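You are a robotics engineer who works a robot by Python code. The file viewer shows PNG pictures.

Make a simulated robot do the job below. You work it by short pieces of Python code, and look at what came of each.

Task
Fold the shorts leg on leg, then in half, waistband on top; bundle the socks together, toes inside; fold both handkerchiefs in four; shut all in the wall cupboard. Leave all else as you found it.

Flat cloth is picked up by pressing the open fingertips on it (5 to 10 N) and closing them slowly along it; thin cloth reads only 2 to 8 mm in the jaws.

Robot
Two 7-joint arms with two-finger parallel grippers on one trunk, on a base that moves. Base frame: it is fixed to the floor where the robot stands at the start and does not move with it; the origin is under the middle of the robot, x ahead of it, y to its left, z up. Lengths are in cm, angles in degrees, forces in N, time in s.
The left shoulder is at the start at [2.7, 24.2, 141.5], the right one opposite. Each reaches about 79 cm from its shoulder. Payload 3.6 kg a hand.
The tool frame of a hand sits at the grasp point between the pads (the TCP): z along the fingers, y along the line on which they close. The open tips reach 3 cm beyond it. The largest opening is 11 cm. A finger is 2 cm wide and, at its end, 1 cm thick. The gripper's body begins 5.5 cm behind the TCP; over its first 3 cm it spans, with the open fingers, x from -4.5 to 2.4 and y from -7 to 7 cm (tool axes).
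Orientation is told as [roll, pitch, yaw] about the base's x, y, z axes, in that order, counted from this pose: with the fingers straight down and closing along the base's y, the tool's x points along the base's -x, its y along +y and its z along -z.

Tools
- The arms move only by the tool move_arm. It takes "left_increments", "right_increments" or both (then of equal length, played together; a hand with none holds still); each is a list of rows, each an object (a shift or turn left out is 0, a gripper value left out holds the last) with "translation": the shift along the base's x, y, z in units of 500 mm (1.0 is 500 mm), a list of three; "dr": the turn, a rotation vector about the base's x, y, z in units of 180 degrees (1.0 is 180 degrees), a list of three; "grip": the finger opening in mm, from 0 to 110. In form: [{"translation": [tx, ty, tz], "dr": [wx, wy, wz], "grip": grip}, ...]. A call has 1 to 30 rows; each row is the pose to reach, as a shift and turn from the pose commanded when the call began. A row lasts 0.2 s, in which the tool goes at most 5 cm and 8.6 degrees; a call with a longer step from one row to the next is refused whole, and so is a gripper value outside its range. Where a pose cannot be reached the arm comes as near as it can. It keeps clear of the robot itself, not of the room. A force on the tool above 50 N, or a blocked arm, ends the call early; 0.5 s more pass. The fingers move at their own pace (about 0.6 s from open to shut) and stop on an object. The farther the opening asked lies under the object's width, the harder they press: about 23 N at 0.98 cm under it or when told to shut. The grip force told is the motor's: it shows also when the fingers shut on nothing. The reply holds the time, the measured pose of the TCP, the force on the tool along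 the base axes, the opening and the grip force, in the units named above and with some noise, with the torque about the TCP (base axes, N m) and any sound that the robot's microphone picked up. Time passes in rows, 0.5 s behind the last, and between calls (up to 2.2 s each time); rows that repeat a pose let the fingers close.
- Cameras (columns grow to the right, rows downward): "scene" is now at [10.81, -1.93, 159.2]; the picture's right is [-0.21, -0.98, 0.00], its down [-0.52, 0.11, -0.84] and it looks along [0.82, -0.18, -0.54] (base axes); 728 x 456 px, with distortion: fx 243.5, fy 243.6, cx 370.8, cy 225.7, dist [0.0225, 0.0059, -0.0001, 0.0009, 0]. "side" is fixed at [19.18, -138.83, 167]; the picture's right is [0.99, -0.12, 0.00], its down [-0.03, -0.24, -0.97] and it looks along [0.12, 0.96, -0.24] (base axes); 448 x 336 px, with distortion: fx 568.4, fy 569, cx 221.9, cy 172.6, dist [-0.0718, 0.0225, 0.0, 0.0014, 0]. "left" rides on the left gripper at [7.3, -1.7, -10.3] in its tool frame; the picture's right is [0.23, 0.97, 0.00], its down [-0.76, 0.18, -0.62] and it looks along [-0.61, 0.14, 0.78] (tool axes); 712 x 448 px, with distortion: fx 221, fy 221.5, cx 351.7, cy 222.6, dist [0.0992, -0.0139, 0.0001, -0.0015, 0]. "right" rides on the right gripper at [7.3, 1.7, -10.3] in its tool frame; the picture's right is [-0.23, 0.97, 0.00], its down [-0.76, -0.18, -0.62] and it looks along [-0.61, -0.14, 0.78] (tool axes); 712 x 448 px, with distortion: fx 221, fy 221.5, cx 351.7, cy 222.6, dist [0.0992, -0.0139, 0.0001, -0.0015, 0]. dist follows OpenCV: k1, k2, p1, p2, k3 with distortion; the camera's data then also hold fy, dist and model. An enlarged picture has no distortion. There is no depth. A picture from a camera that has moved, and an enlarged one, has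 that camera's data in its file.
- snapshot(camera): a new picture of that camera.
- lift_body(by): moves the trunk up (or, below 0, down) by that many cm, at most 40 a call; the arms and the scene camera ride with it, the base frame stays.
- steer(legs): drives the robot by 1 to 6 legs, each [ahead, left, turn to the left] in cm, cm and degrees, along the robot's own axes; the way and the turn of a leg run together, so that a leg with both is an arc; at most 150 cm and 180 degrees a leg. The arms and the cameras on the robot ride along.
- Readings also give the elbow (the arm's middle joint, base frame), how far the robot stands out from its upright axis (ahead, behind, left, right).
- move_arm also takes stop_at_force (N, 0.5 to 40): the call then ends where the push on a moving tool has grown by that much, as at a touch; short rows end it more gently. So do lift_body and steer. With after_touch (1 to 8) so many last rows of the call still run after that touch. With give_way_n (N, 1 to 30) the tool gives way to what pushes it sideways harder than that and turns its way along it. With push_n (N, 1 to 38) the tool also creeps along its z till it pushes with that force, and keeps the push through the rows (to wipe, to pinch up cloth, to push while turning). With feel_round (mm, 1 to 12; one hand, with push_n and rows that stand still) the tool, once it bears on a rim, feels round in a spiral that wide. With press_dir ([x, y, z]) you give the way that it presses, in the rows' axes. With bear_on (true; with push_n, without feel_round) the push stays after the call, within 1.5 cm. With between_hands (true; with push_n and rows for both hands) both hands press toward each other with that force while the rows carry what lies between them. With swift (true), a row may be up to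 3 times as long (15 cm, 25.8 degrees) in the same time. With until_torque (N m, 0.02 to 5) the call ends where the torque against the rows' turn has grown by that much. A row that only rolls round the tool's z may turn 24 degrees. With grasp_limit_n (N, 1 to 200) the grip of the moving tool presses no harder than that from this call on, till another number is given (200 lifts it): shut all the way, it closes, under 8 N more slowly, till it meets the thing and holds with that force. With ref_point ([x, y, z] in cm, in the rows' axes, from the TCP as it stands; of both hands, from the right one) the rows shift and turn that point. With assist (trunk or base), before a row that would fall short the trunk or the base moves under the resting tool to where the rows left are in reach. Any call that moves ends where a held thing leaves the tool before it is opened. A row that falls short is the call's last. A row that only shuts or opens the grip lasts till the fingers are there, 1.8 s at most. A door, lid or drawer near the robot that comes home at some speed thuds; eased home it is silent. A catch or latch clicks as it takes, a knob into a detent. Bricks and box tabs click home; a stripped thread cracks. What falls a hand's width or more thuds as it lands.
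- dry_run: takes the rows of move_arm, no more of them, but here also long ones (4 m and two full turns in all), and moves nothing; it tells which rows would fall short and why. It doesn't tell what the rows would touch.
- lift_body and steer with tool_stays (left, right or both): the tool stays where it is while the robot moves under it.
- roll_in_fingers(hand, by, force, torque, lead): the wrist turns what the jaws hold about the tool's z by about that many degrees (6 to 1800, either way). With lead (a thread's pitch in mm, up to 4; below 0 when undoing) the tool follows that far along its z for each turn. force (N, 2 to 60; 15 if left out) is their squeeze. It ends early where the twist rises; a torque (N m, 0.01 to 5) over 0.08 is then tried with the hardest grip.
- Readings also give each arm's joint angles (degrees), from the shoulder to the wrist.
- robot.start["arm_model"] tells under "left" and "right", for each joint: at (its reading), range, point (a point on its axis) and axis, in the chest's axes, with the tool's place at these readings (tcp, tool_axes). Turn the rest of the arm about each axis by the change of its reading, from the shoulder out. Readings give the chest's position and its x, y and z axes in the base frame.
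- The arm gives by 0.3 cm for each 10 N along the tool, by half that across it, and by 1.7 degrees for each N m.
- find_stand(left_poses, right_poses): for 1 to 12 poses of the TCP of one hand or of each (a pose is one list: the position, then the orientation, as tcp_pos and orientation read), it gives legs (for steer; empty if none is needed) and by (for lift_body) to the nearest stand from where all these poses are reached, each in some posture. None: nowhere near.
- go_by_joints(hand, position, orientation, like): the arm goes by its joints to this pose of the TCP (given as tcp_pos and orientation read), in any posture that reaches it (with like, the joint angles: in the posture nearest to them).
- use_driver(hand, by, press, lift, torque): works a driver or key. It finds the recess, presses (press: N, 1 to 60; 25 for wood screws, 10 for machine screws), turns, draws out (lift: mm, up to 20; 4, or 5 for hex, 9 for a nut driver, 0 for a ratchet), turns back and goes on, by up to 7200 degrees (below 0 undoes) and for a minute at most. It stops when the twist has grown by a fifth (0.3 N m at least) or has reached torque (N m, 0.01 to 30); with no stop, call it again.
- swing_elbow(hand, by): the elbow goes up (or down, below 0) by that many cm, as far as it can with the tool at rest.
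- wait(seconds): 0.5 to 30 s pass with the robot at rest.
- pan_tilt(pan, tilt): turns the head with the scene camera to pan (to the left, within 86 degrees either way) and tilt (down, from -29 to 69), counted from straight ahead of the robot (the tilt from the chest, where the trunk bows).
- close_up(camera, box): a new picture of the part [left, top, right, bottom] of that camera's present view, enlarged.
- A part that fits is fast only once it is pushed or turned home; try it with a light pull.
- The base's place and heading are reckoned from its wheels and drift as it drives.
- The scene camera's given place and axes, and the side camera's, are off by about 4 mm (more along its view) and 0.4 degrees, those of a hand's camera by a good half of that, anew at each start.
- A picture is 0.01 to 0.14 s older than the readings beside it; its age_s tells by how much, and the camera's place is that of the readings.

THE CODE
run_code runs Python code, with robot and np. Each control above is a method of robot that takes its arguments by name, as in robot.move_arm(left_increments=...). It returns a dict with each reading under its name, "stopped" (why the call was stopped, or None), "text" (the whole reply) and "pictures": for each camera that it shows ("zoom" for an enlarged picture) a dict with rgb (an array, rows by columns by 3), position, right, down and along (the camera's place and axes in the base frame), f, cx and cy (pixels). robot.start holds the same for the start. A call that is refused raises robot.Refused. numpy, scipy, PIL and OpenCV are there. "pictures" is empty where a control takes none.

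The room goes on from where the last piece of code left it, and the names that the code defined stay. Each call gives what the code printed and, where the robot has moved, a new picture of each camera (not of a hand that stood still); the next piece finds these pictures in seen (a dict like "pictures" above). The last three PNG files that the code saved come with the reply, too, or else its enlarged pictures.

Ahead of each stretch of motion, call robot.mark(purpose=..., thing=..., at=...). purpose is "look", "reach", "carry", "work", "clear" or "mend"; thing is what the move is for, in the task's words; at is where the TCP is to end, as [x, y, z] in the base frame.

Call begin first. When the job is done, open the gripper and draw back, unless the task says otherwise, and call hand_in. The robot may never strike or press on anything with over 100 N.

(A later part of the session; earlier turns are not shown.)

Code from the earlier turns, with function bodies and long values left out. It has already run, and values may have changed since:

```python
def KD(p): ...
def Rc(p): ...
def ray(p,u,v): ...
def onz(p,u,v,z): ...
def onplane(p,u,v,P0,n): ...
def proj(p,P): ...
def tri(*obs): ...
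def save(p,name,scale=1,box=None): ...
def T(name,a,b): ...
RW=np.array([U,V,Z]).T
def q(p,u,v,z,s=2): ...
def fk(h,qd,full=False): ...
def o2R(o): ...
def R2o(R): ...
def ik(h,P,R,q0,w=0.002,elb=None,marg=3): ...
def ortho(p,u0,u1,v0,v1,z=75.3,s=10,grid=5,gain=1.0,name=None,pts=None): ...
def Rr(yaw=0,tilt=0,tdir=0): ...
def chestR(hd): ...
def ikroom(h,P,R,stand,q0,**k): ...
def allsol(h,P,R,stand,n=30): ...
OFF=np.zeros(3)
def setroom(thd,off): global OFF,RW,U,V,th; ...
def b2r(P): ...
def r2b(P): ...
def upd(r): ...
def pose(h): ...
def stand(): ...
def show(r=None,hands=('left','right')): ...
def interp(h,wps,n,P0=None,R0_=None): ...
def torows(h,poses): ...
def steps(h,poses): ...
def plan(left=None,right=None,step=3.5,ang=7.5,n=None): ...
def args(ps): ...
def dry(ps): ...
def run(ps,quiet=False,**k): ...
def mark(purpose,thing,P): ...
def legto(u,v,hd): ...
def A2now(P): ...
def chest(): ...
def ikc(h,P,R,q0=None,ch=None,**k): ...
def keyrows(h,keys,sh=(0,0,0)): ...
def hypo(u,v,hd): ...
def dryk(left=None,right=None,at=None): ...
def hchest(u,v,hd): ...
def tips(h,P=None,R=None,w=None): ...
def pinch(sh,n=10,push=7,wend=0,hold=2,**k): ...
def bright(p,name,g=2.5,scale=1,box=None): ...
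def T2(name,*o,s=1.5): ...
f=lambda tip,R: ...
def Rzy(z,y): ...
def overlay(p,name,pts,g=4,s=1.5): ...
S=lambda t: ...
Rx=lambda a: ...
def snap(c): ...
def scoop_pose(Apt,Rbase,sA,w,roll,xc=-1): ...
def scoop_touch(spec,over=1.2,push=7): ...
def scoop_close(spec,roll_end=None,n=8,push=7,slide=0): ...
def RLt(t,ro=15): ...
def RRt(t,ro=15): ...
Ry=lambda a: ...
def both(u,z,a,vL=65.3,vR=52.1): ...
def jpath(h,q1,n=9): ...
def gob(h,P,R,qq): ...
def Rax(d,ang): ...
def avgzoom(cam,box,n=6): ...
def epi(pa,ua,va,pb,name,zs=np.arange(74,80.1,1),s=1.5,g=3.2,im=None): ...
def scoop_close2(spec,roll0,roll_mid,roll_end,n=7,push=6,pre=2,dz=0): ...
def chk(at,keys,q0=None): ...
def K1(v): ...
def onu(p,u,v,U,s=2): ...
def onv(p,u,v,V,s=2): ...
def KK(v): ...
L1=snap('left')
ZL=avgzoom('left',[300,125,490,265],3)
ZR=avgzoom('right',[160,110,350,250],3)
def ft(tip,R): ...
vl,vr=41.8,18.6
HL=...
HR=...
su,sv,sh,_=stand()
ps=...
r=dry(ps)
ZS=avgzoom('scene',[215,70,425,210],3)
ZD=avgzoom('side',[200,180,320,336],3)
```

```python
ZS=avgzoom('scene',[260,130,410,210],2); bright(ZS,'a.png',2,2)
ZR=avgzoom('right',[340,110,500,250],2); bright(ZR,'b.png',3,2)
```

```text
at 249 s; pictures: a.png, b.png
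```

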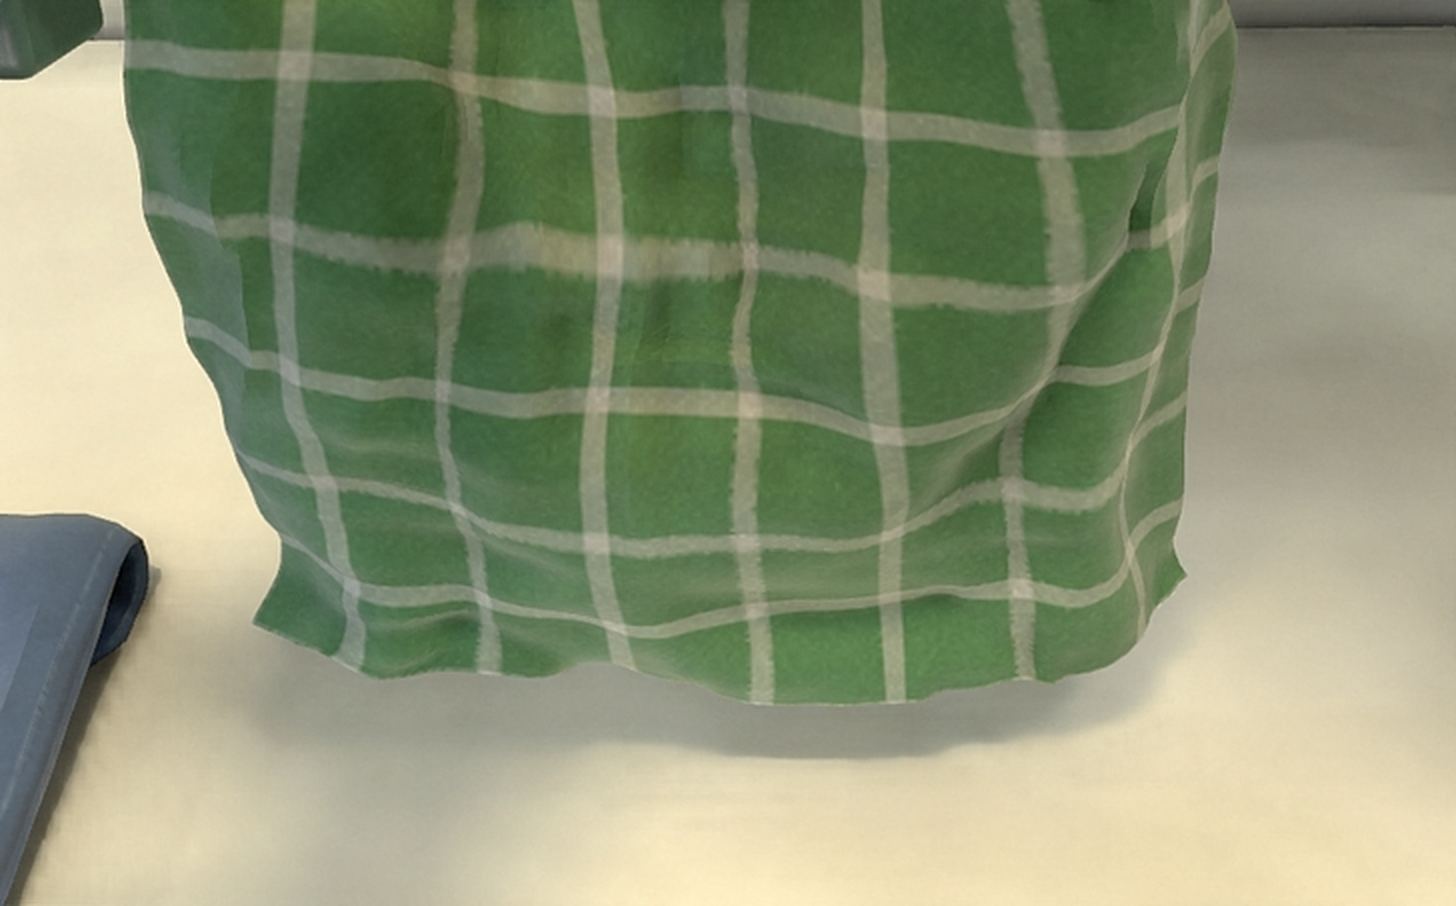

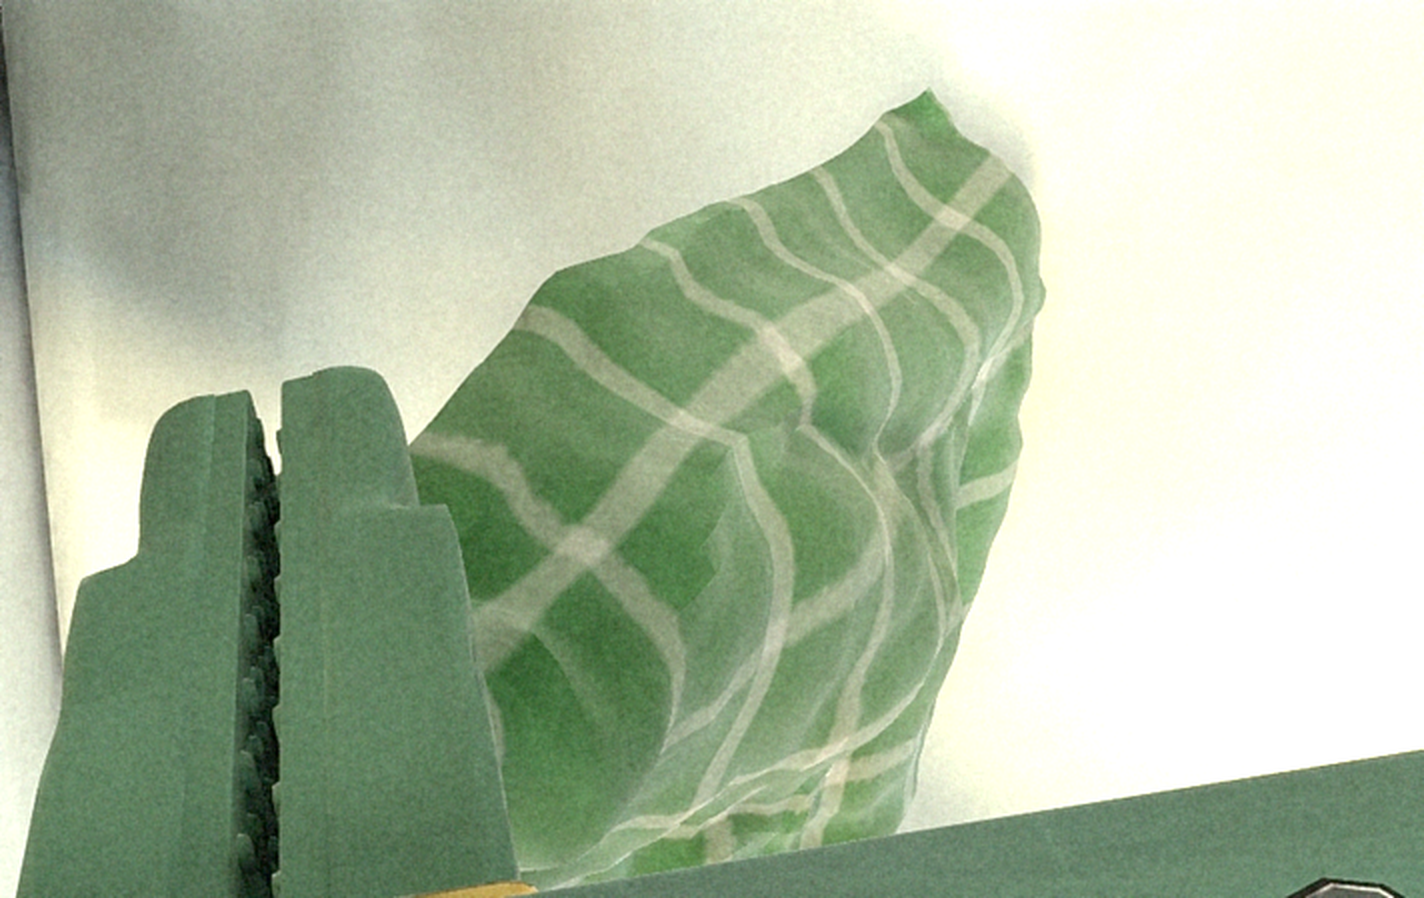

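```python
T2('corner R',(ZS,1187,575),(ZR,928,89),s=2)
T2('s7 bottom',(ZS,1140,640),(ZR,1000,160),s=2)
T2('s7 r7',(ZS,1130,555),(ZR,950,217),s=2)
T2('edge r7',(ZS,1180,507),(ZR,882,123),s=2)
T2('edge r5',(ZS,1203,288),(ZR,735,203),s=2)
T2('edge r4',(ZS,1220,165),(ZR,645,240),s=2)
T2('s7 r4',(ZS,1175,222),(ZR,770,335),s=2)
T2('s6 bottom',(ZS,1025,680),(ZR,1035,320),s=2)
T2('s5 bottom',(ZS,895,702),(ZR,1015,475),s=2)
for U in (46,47,48,49): print(onu(ZS,762,704,U),onu(ZS,355,668,U),onu(ZS,252,625,U))
```

```text
corner R [51.15 19.93 77.12] [0.25, 0.25]
s7 bottom [49.42 21.22 76.3 ] [0.25, 0.25]
s7 r7 [49.1  21.59 79.51] [0.2, 0.2]
edge r7 [51.1  20.19 79.46] [0.26, 0.26]
edge r5 [50.74 20.02 86.44] [0.12, 0.12]
edge r4 [50.65 19.79 89.78] [0.09, 0.09]
s7 r4 [48.21 20.78 89.74] [0.2, 0.2]
s6 bottom [47.46 24.27 76.58] [0.27, 0.27]
s5 bottom [46.57 27.77 76.67] [0.15, 0.15]
[46.   31.27 77.22] [46.   41.55 78.4 ] [46.   43.8  79.82]
[47.   31.46 76.29] [47.   41.96 77.49] [47.   44.26 78.95]
[48.   31.64 75.35] [48.   42.38 76.58] [48.   44.73 78.07]
[49.   31.83 74.41] [49.   42.79 75.67] [49.   45.2  77.19]
at 249 s; pictures: none, as the robot has not moved
```

```python
arc=[(51.3,99.4),(45.5,98.4),(39,95.9),(33.5,92),(29,87.5),(26,83.5)]
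tl=[75,68,58,50,44,40]; tr=[50,48,45,42,40,38]
HL=[ft((u+.6,vl+.2,z_),Rr(180,t,0)) for (u,z_),t in zip(arc,tl)]
HR=[ft((u-.3,vr,z_),Rr(105,t,0)) for (u,z_),t in zip(arc,tr)]
END_L=[ft((40,vl,85),Rr(180,35,0)),ft((47,vl,75.5),Rr(180,35,0))]; END_R=[ft((40,vr,85),Rr(105,25,15)),ft((47,vr,75.5),Rr(105,20,30))]
at=(-27,26,0)
chk(at,{'left':HL+END_L,'right':HR+END_R}); t=dryk(HL+END_L,HR+END_R,at=at)
P,R=HR[0]; print('rail',[P+R@np.array([x,y,zz]) for x in (-4.5,2.4) for y in (-5.6,5.6) for zz in (-5.5,-8.5)])
```

```text
left [ 49.  42. 100.] [100.  33. -79.  91.  36. -72. -87.] 0.0 elb [ 13.  65. 102.] wr [ 31.  42. 105.] d 46
left [ 43.  42. 100.] [101.  38. -78. 105.  49. -85. -83.] 0.0 elb [ 12.  67. 102.] wr [ 26.  42. 107.] d 41
left [37. 42. 97.] [102.  41. -78. 116.  65. -98. -76.] 0.0 elb [ 10.  69. 103.] wr [ 21.  42. 108.] d 37
left [32. 42. 94.] [ 101.   44.  -80.  125.   74. -105.  -68.] 0.0 elb [  9.  70. 103.] wr [ 17.  42. 106.] d 33
left [28. 42. 90.] [  99.   46.  -83.  131.   77. -109.  -62.] 0.0 elb [  9.  70. 101.] wr [ 14.  42. 103.] d 30
left [25. 42. 86.] [  95.   46.  -86.  134.   76. -109.  -58.] 0.0 elb [  8.  71. 100.] wr [ 12.  42. 100.] d 29
left [38. 42. 87.] [ 98.  36. -80. 100.  81. -95. -87.] 0.0 elb [ 12.  66. 101.] wr [ 27.  42. 103.] d 43
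left [45. 42. 78.] [  90.   26.  -82.   76.   68.  -76. -103.] 0.0 elb [13. 61. 96.] wr [34. 42. 94.] d 51
right [ 49.  19. 101.] [  97.    8.  -54.   71.   60. -102.  -28.] 0.0 elb [ 17.  -1. 101.] wr [ 34.  19. 114.] d 52
right [ 43.  19. 100.] [  93.   13.  -53.   88.   68. -117.  -15.] 0.0 elb [16. -3. 99.] wr [ 29.  19. 113.] d 47
right [37. 19. 98.] [  89.   16.  -54.  103.   80. -132.    2.] 0.0 elb [15. -5. 96.] wr [ 23.  19. 111.] d 42
right [31. 19. 94.] [  86.   20.  -59.  115.   89. -140.   17.] 0.0 elb [14. -7. 95.] wr [ 18.  19. 108.] d 37
right [27. 19. 90.] [  82.   23.  -65.  123.   90. -142.   27.] 0.0 elb [13. -8. 93.] wr [ 15.  19. 104.] d 34
right [24. 19. 86.] [  78.   24.  -69.  127.   88. -142.   31.] 0.0 elb [12. -9. 91.] wr [ 12.  19. 101.] d 32
right [39. 18. 88.] [  83.   15.  -52.   86.   85. -119.  -13.] 0.0 elb [14. -4. 93.] wr [ 31.  16. 105.] d 48
right [46. 18. 78.] [ 84.   5. -51.  48.  75. -94. -45.] 0.0 elb [15.  1. 94.] wr [40. 15. 96.] d 57
(-27, 26, 0) every row is in reach
rail [array([ 47.22,  24.4 , 108.12]), array([ 44.92,  24.4 , 110.04]), array([40.26, 21.5 , 99.83]), array([ 37.96,  21.5 , 101.76]), array([ 48.36,  17.73, 109.48]), array([ 46.07,  17.73, 111.41]), array([ 41.41,  14.83, 101.2 ]), array([ 39.11,  14.83, 103.12])]
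at 249 s; pictures: scene, side
```

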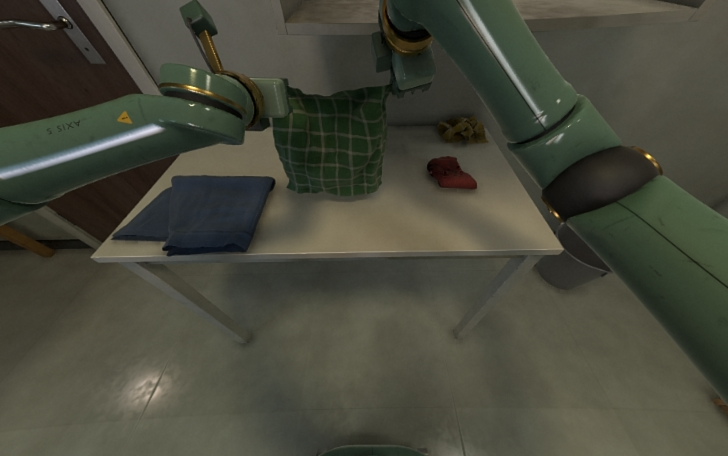

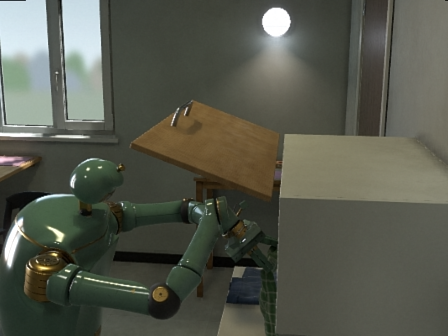

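```python
Lc=snap('left'); Sc=snap('scene')
X,e=tri((Lc,461.3,65.0),(Sc,286.0,33.5)); print('cupboard corner',b2r(X),e, onz(Sc,400,33,109.4)@RW+OFF)
mark('work','green handkerchief',(24,42,86))
r=upd(robot.steer(legs=[legto(*at)],tool_stays='both')); show(r)
HR[0]=ft((50.6,vr,99.4),Rr(105,54,0)); HR[1]=ft((45.2,vr,98.4),Rr(105,50,0))
fr=[.16,.34,.52,.69,.85,1]
ps=plan(left=[(a,)+k for a,k in zip(fr,HL)],right=[(a,)+k for a,k in zip(fr,HR)],step=2.2)
r=dry(ps)
if 'every row' in r['text'] and b2r(X)[0]>48.8: run(ps)
L1=snap('left'); R1=snap('right'); S1=snap('scene')
ZL=avgzoom('left',[250,40,530,260],2); bright(ZL,'a.png',2.2,2); bright(R1,'b.png',2.2,1.5)
ortho(L1,24,58,12,54,74.3,20,5,2.2,'c.png')
```

```text
cupboard corner [ 52.92  37.64 108.26] [0.17, 0.17] [ 47.55  18.77 109.4 ]
left P [ 46.68  41.9  102.33] z [ 0.97 -0.   -0.26] y [-0. -1. -0.] w 0.17 gf 22.8 F [ 0.12  0.34 -0.5 ] 
   q [102.4, 35.0, -78.4, 97.9, 40.3, -77.7, -85.9] elb [ 12.3   65.62 102.82]
right P [ 46.09  18.65 103.85] z [ 0.67  0.   -0.75] y [-0.72 -0.26 -0.64] w 0.17 gf 23.0 F [-0.05  0.19 -0.2 ] 
   q [99.3, 5.2, -46.1, 69.8, 71.4, -119.0, -24.3] elb [ 16.84   1.01 102.2 ]
stand [-27.1   25.79   0.5  105.02] t 251.2
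DRY 21 every row is in reach
  > left joints allow a turn about the tool's z of: [120.0, -290.0]
  > right joints allow a turn about the tool's z of: [140.0, -200.0]
left P [24.67 41.98 85.84] z [ 0.64 -0.   -0.77] y [-0. -1.  0.] w 0.17 gf 22.7 F [-0.09  0.39 -0.1 ] 
   q [94.3, 46.5, -85.1, 134.8, 76.2, -110.1, -58.4] elb [ 8.13 70.58 99.39]
right P [23.86 18.61 85.89] z [ 0.62  0.01 -0.79] y [-0.76 -0.26 -0.6 ] w 0.17 gf 23.1 F [ 0.34 -0.12  0.2 ] 
   q [77.7, 24.2, -68.6, 127.9, 87.7, -142.8, 31.2] elb [11.86 -8.64 90.79]
stand [-27.1   25.79   0.5  105.  ] t 255.9
at 256 s; pictures: scene, right, left, side, a.png, b.png, c.png
```

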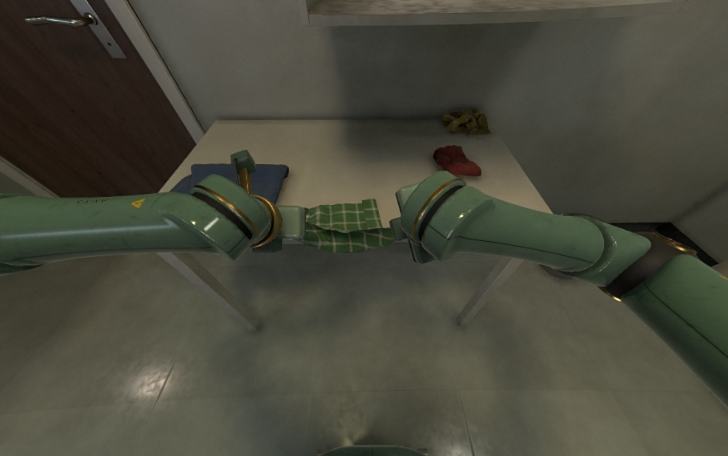

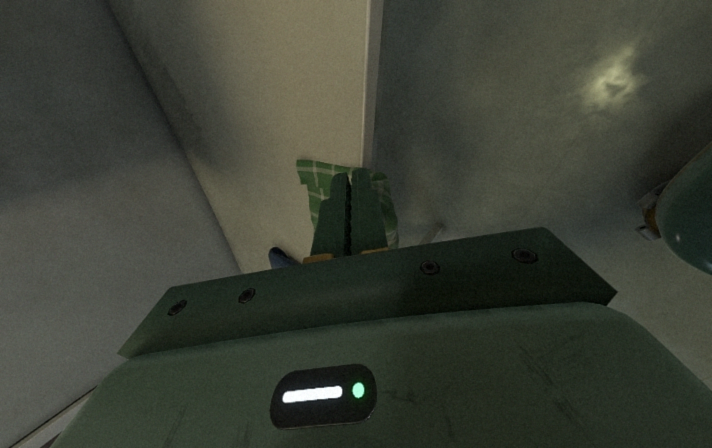

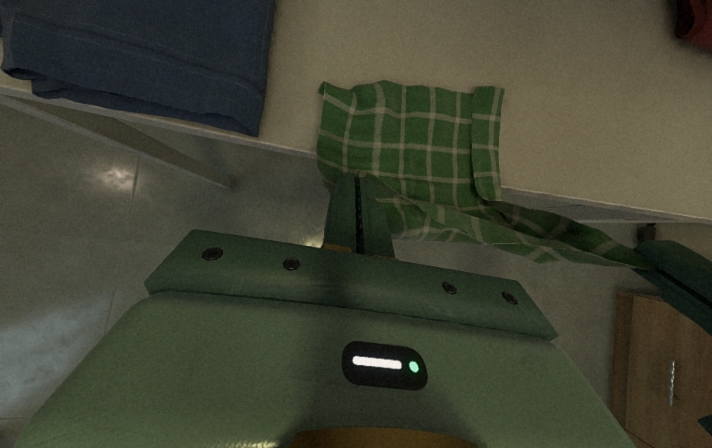

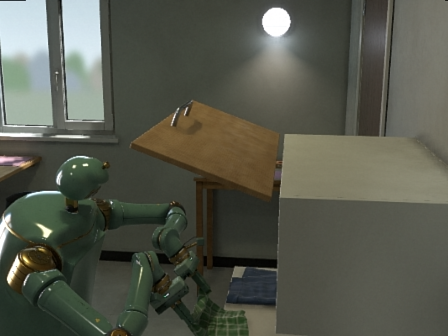

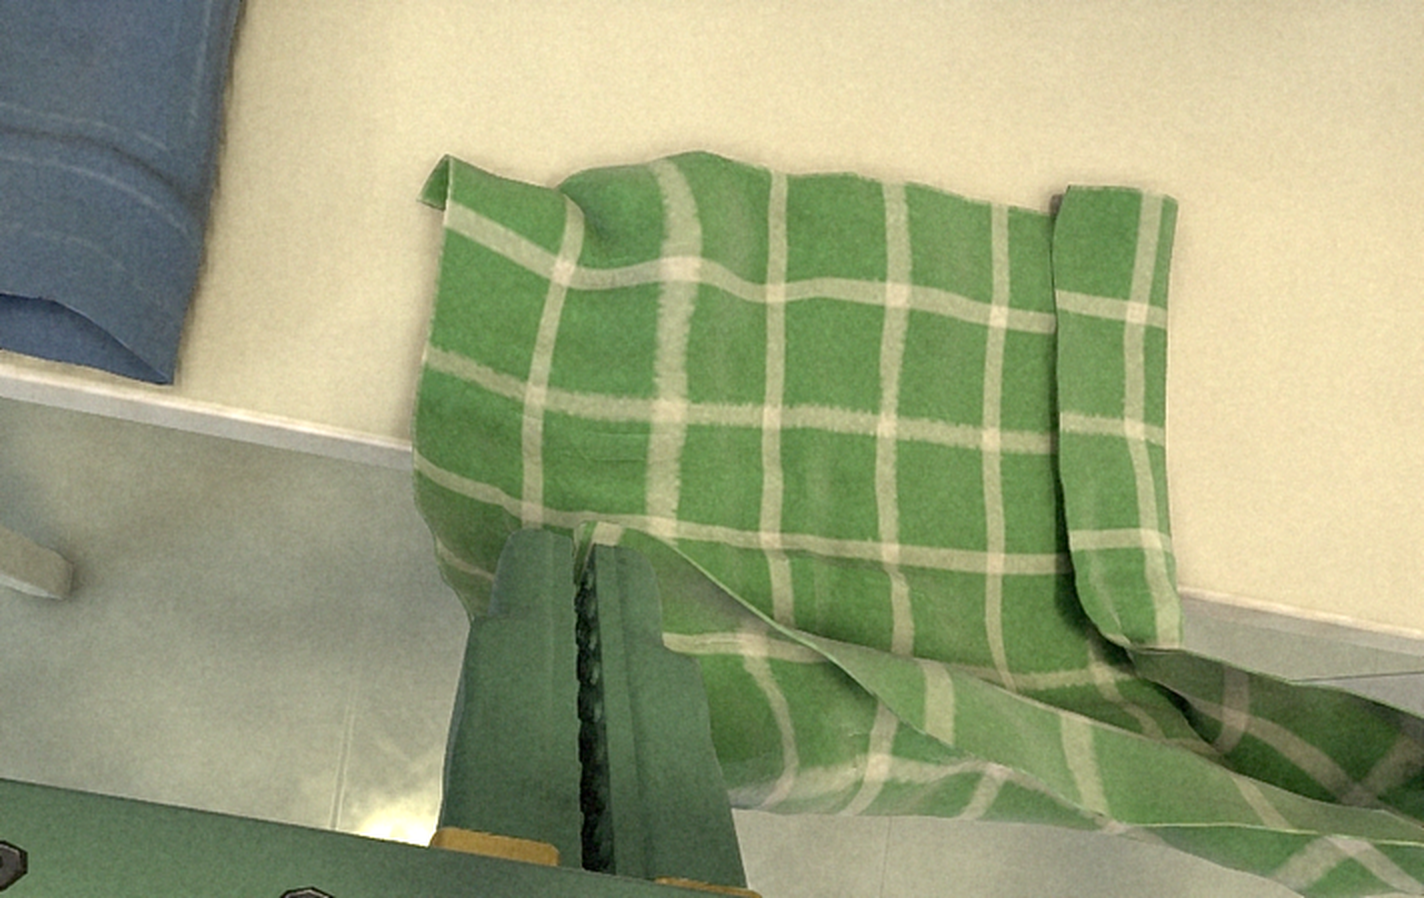

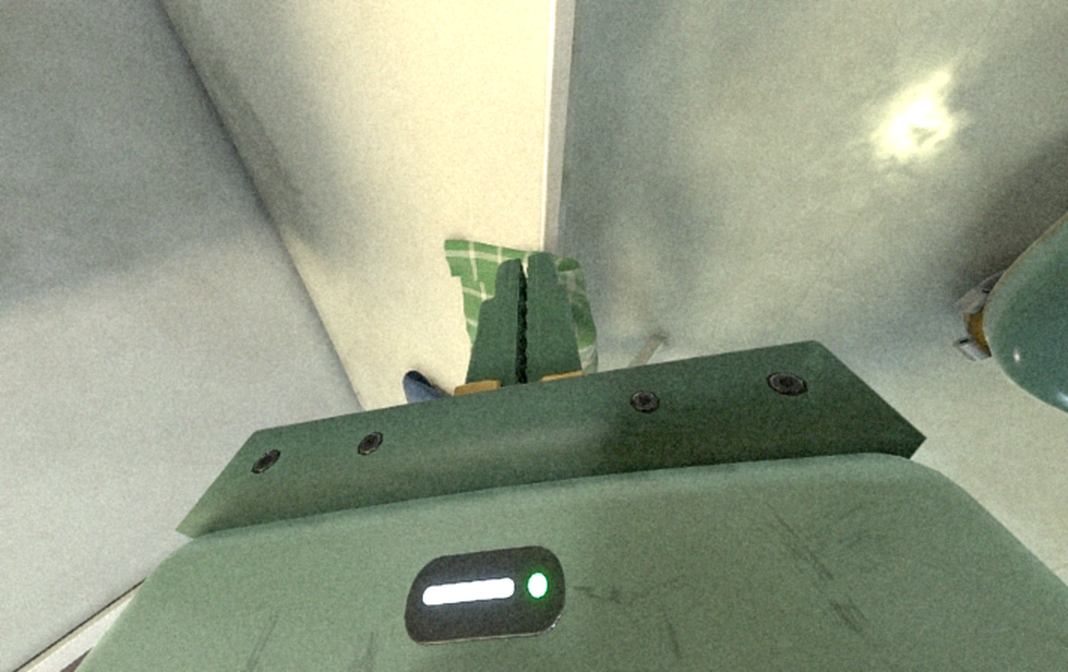

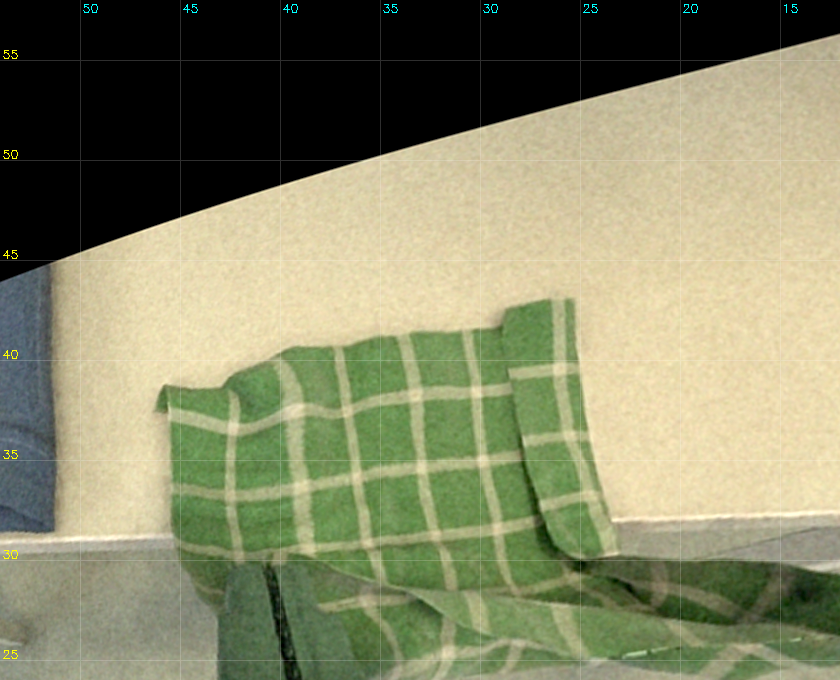

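```python
mark('mend','green handkerchief',(14,45.5,81))
run(plan(left=[(1,)+ft((26.6,vl+.2,79),Rr(180,40,0))],right=[(1,)+ft((26.6,vr,79),Rr(105,32,0))],step=2.2))
r=upd(robot.steer(legs=[legto(-37,29.3,0.5)])); show(r)
S1=snap('scene'); ZS=avgzoom('scene',[260,190,440,330],2); bright(ZS,'a.png',2.2,2); bright(snap('right'),'b.png',2.5,1.5); bright(snap('left'),'c.png',2.5,1.5)
```

```text
> left joints allow a turn about the tool's z of: [120.0, -300.0]
  > right joints allow a turn about the tool's z of: [200.0, -190.0]
left P [24.66 41.99 81.22] z [ 0.64 -0.   -0.77] y [-0. -1.  0.] w 0.17 gf 22.9 F [ 0.49  0.53 -0.2 ] 
   q [87.7, 46.3, -88.0, 132.6, 65.4, -105.6, -60.0] elb [ 7.44 70.52 96.7 ]
right P [24.96 18.63 81.58] z [ 0.53 -0.01 -0.85] y [-0.82 -0.26 -0.51] w 0.17 gf 23.1 F [-0.07 -0.12 -0.3 ] 
   q [71.8, 23.4, -66.8, 121.1, 82.1, -136.2, 21.4] elb [10.54 -8.24 88.21]
stand [-27.1   25.79   0.5  105.03] t 257.2
left P [14.77 45.83 81.33] z [ 0.64  0.01 -0.76] y [ 0.   -1.   -0.01] w 0.17 gf 23.3 F [ 0.    0.41 -0.4 ] 
   q [87.8, 46.1, -88.1, 132.6, 65.6, -106.2, -59.8] elb [-2.51 74.18 96.7 ]
right P [15.19 22.42 81.63] z [ 0.53 -0.01 -0.85] y [-0.82 -0.26 -0.51] w 0.17 gf 22.8 F [-0.22  0.05 -0.6 ] 
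   q [71.9, 23.4, -66.6, 120.9, 82.4, -136.0, 21.2] elb [ 0.88 -4.54 88.31]
stand [-37.09  29.25   0.6  105.02] t 258.6
at 260 s; pictures: scene, right, left, side, a.png, b.png, c.png
```

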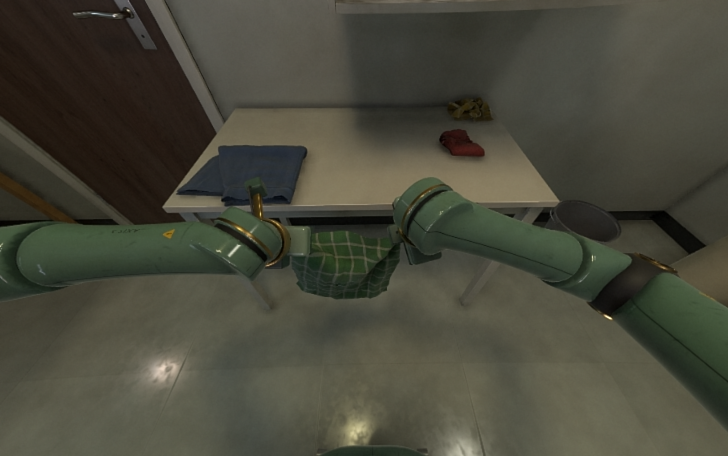

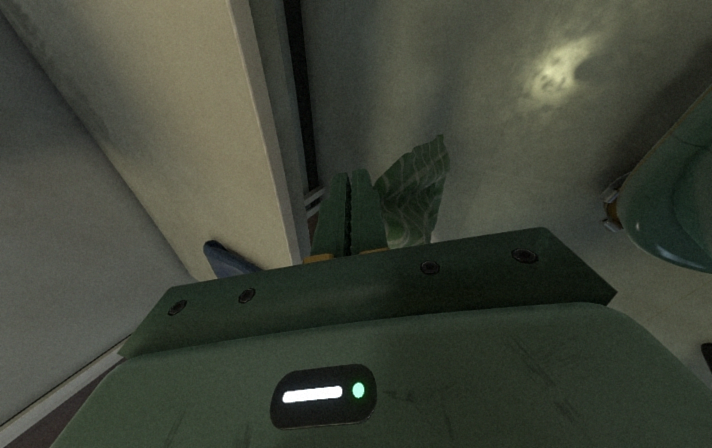

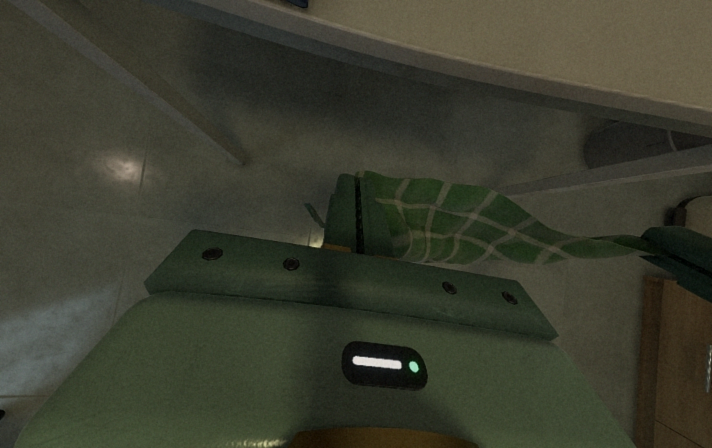

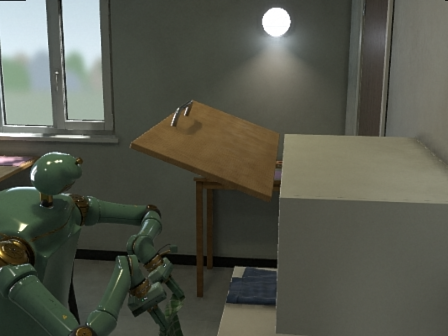

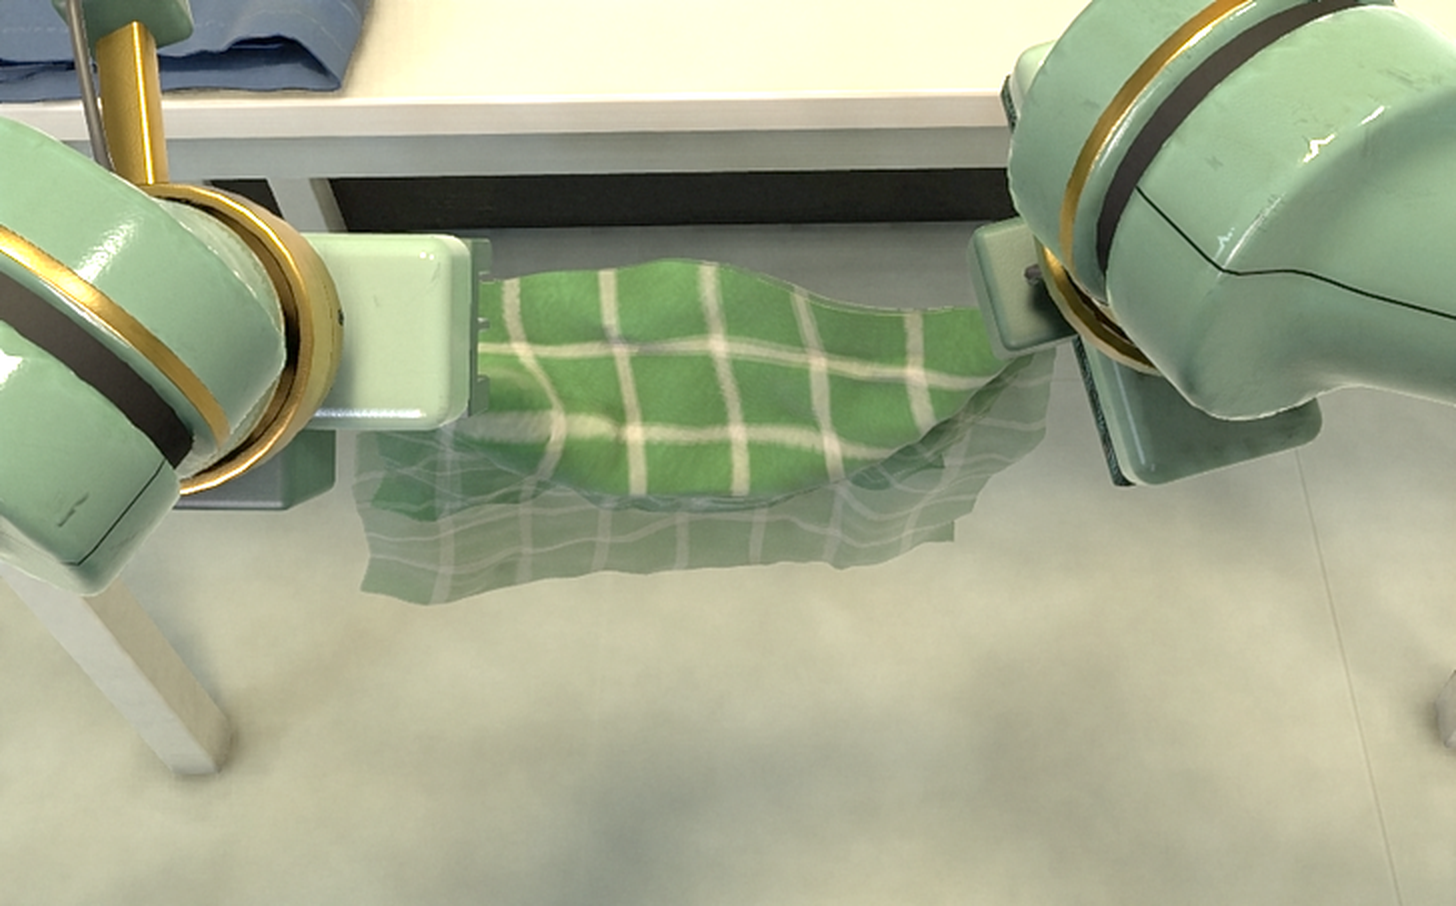

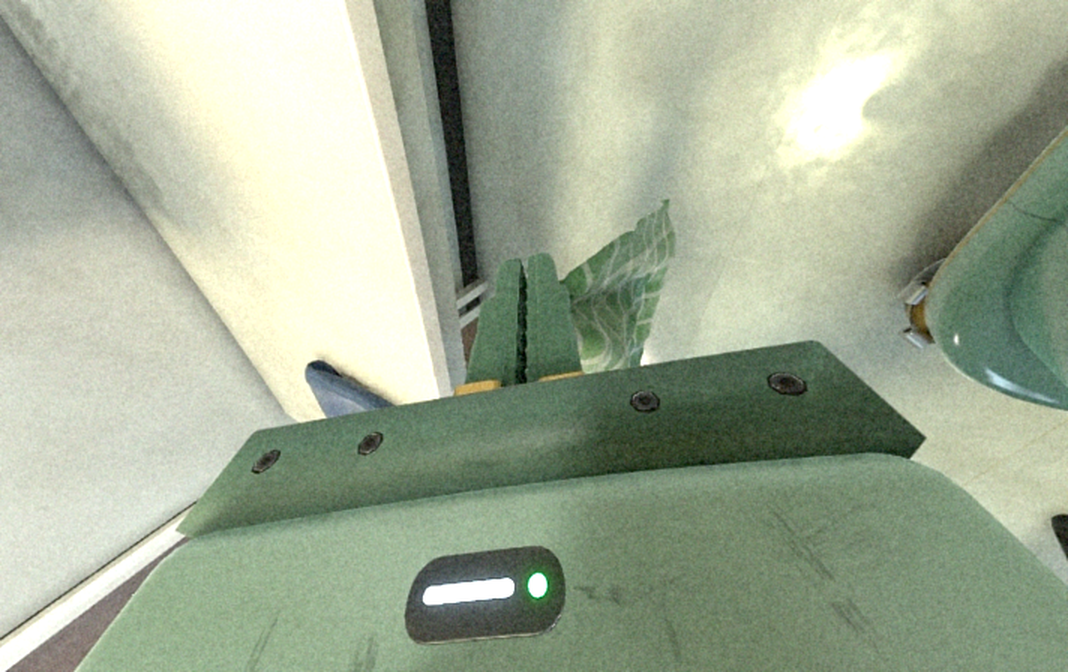

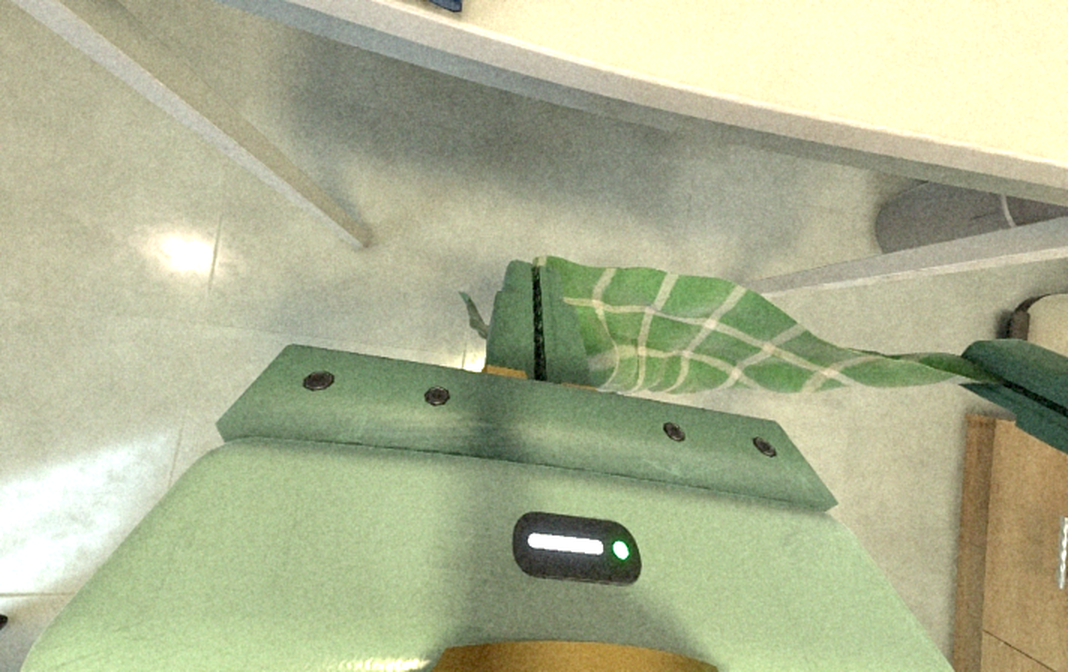

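```python
S1=snap('scene')
print('shorts near right',q(S1,291,204,74.3,1),'far right',q(S1,307,149,75,1),'table',q(S1,164,208,74,1),q(S1,558,201,74,1))
ZS=avgzoom('scene',[260,190,440,330],1); bright(ZS,'a.png',2.2,2)
print('hang',[onu(ZS,360,590,U) for U in (15,17)],[onu(ZS,955,540,U) for U in (17,19)])
mark('work','green handkerchief',(42,45,81))
r=upd(robot.steer(legs=[legto(-9,28.7,0.5)])); show(r)
S1=snap('scene'); ZS=avgzoom('scene',[230,190,470,350],2); bright(ZS,'a.png',2.2,2); bright(snap('right'),'b.png',2.5,1.5); bright(snap('left'),'c.png',2.5,1.5)
```

```text
shorts near right [30.49 50.65 74.3 ] far right [54.67 50.62 75.  ] table [28.91 82.44 74.  ] [ 32.47 -18.93  74.  ]
hang [array([15.  , 49.78, 61.74]), array([17.  , 51.16, 57.83])] [array([17.  , 26.01, 62.61]), array([19.  , 25.79, 58.99])]
left P [43.2  44.94 81.27] z [ 0.64  0.   -0.76] y [-0.   -1.   -0.01] w 0.17 gf 23.2 F [-0.02  0.51 -0.5 ] 
   q [87.8, 46.1, -88.1, 132.5, 65.6, -106.2, -59.9] elb [26.07 73.4  96.69]
right P [43.54 21.53 81.54] z [ 0.53 -0.01 -0.85] y [-0.82 -0.26 -0.51] w 0.17 gf 23.4 F [0.05 0.22 0.  ] 
   q [71.9, 23.4, -66.6, 120.9, 82.4, -136.0, 21.2] elb [29.05 -5.31 88.29]
stand [ -8.97  28.45   0.6  105.02] t 267.3
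at 269 s; pictures: scene, right, left, side, a.png, b.png, c.png
```

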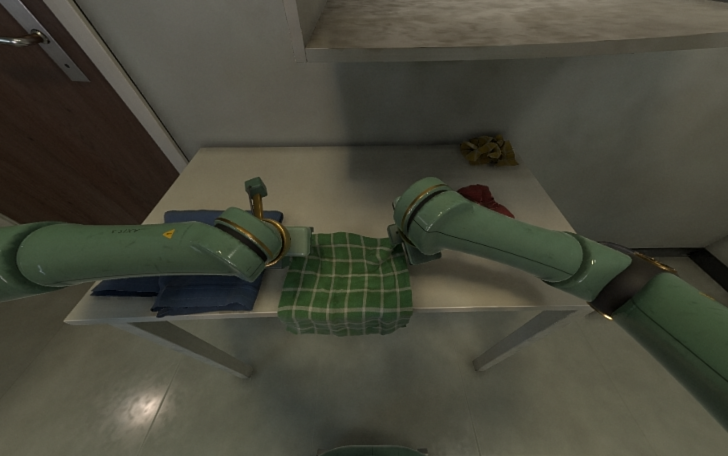

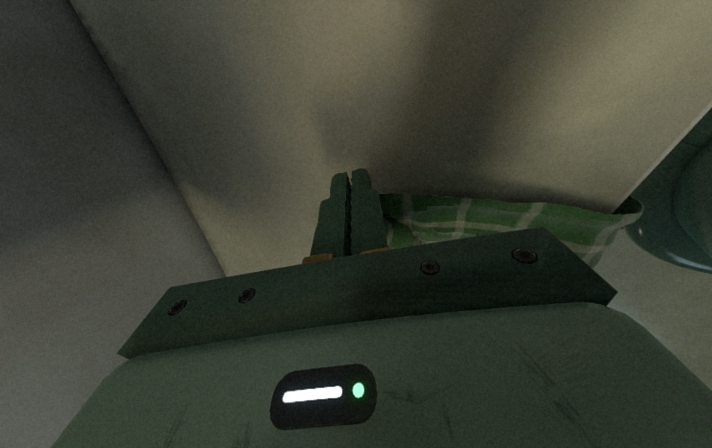

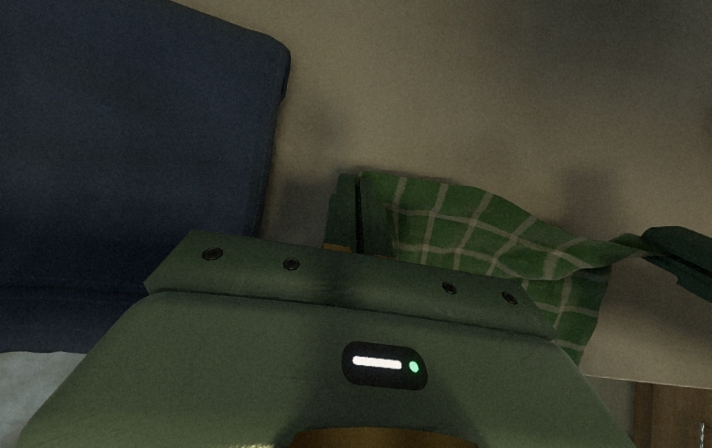

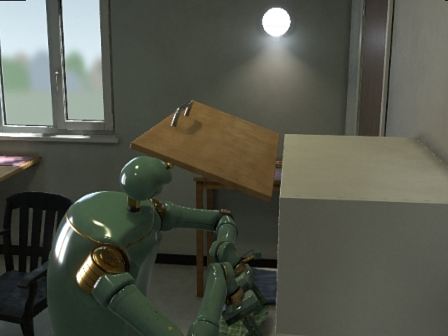

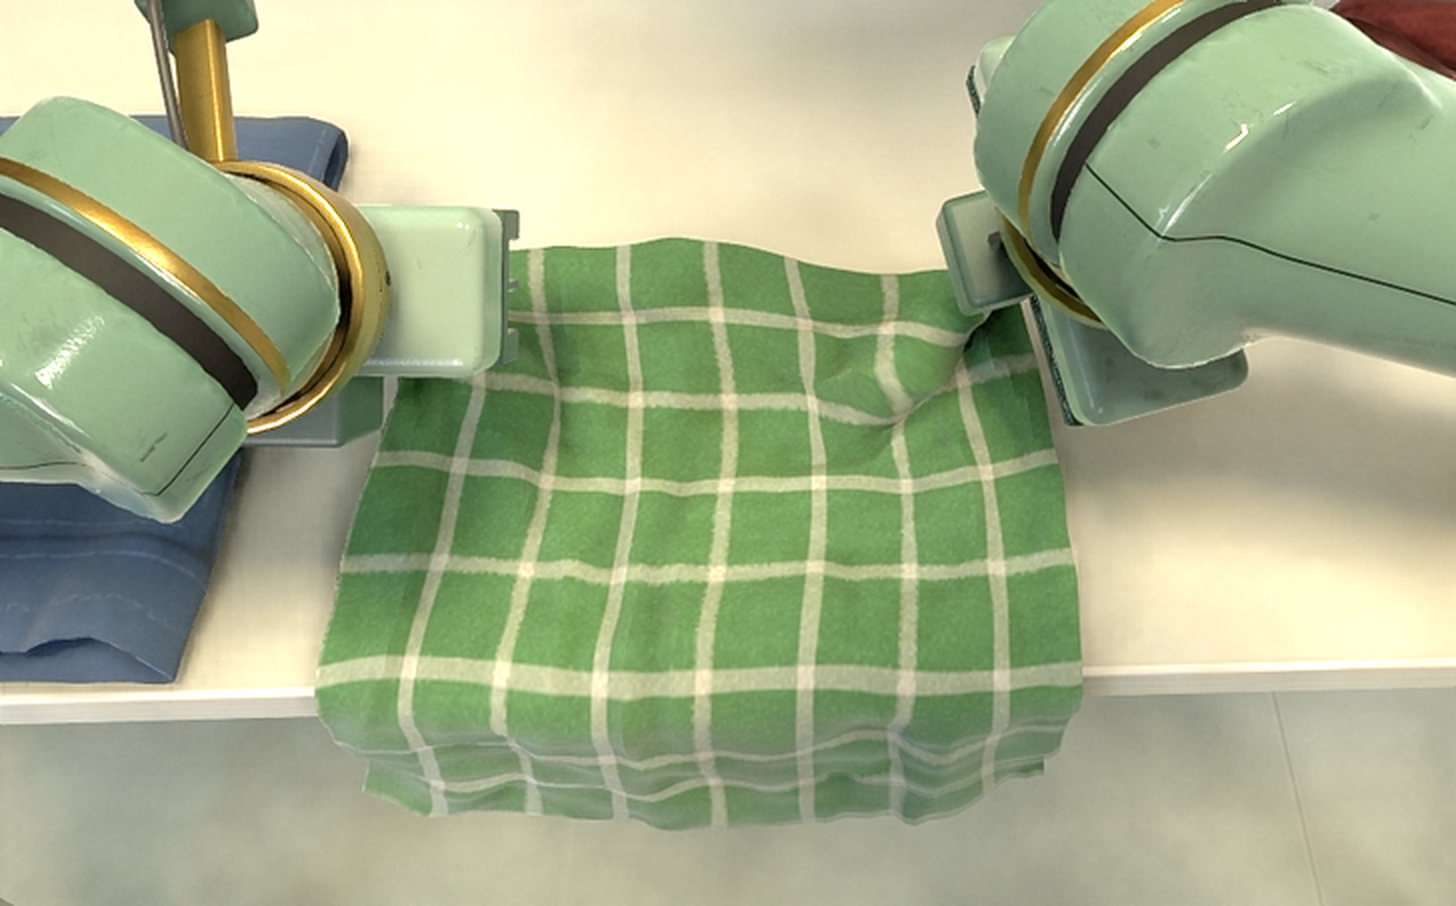

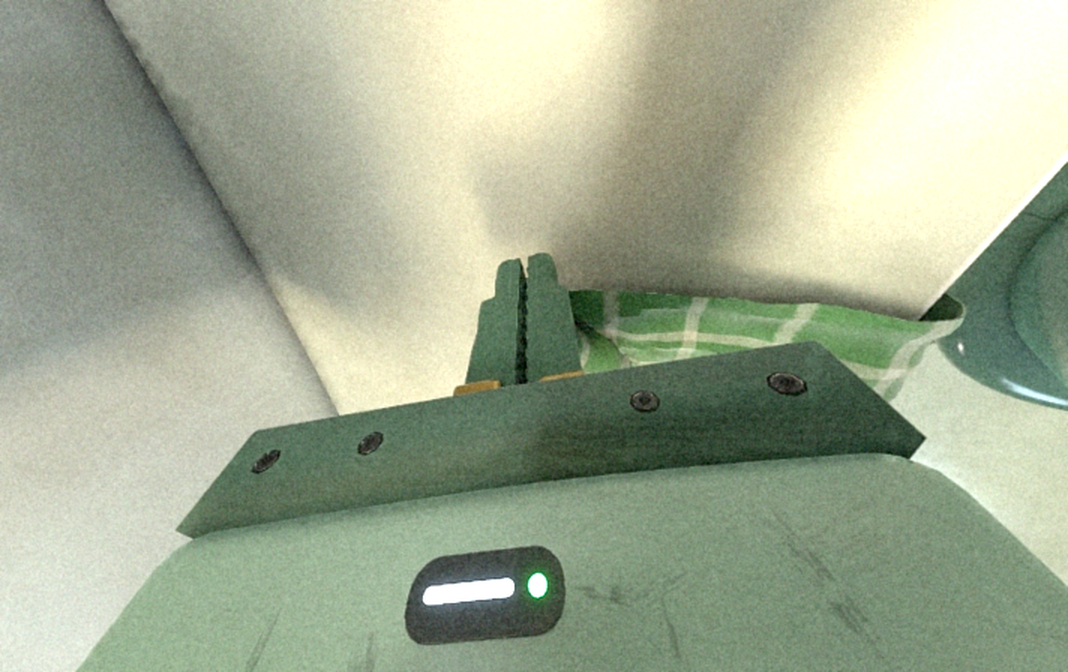

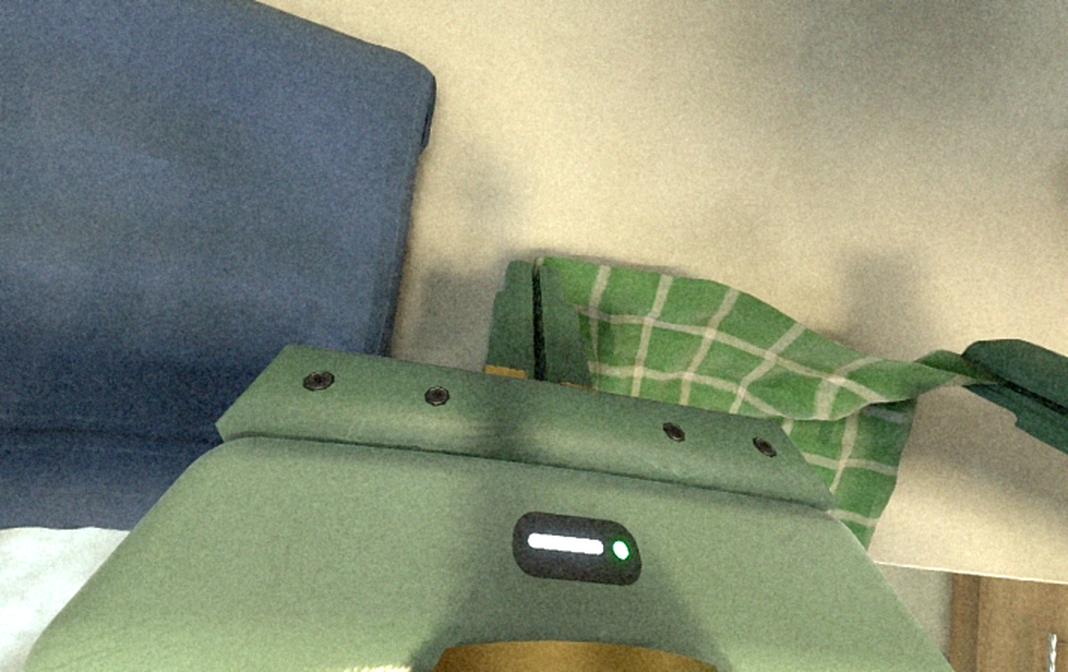

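```python
mark('work','green handkerchief',(58,45,77.5))
RLe=Rr(180,40,0); RRe=Rr(100,10,0)
ps=plan(left=[(.6,)+ft((54,45,77),RLe),(1,)+ft((60,45,75.4),RLe)],right=[(.6,)+ft((54,21.6,77.6),Rr(102,20,0)),(1,)+ft((59.6,21.7,76),RRe)],step=1.5)
r=dry(ps)
if 'every row' in r['text']: run(ps)
S1=snap('scene'); ZS=avgzoom('scene',[230,170,470,330],2); bright(ZS,'a.png',2.2,2); ortho(ZS,28,66,14,54,74.3,20,5,2,'b.png'); bright(snap('left'),'c.png',2.5,1.5)
```

```text
DRY 13 every row is in reach
  > left joints allow a turn about the tool's z of: [110.0, -320.0]
  > right joints allow a turn about the tool's z of: [190.0, -150.0]
left P [58.03 45.01 77.71] z [ 0.64 -0.   -0.77] y [ 0. -1.  0.] w 0.17 gf 22.8 F [ 0.24  0.26 -0.2 ] 
   q [87.5, 35.3, -85.1, 96.2, 59.1, -80.0, -87.5] elb [29.31 68.61 95.6 ]
right P [59.06 21.72 78.95] z [ 0.18 -0.   -0.98] y [-0.97 -0.18 -0.17] w 0.17 gf 23.0 F [-0.09  0.39 -0.2 ] 
   q [83.1, 5.6, -55.4, 60.1, 84.7, -116.9, -19.1] elb [33.3   4.03 93.2 ]
stand [ -8.99  28.45   0.6  105.02] t 271.7
at 272 s; pictures: scene, right, left, side, a.png, b.png, c.png
```

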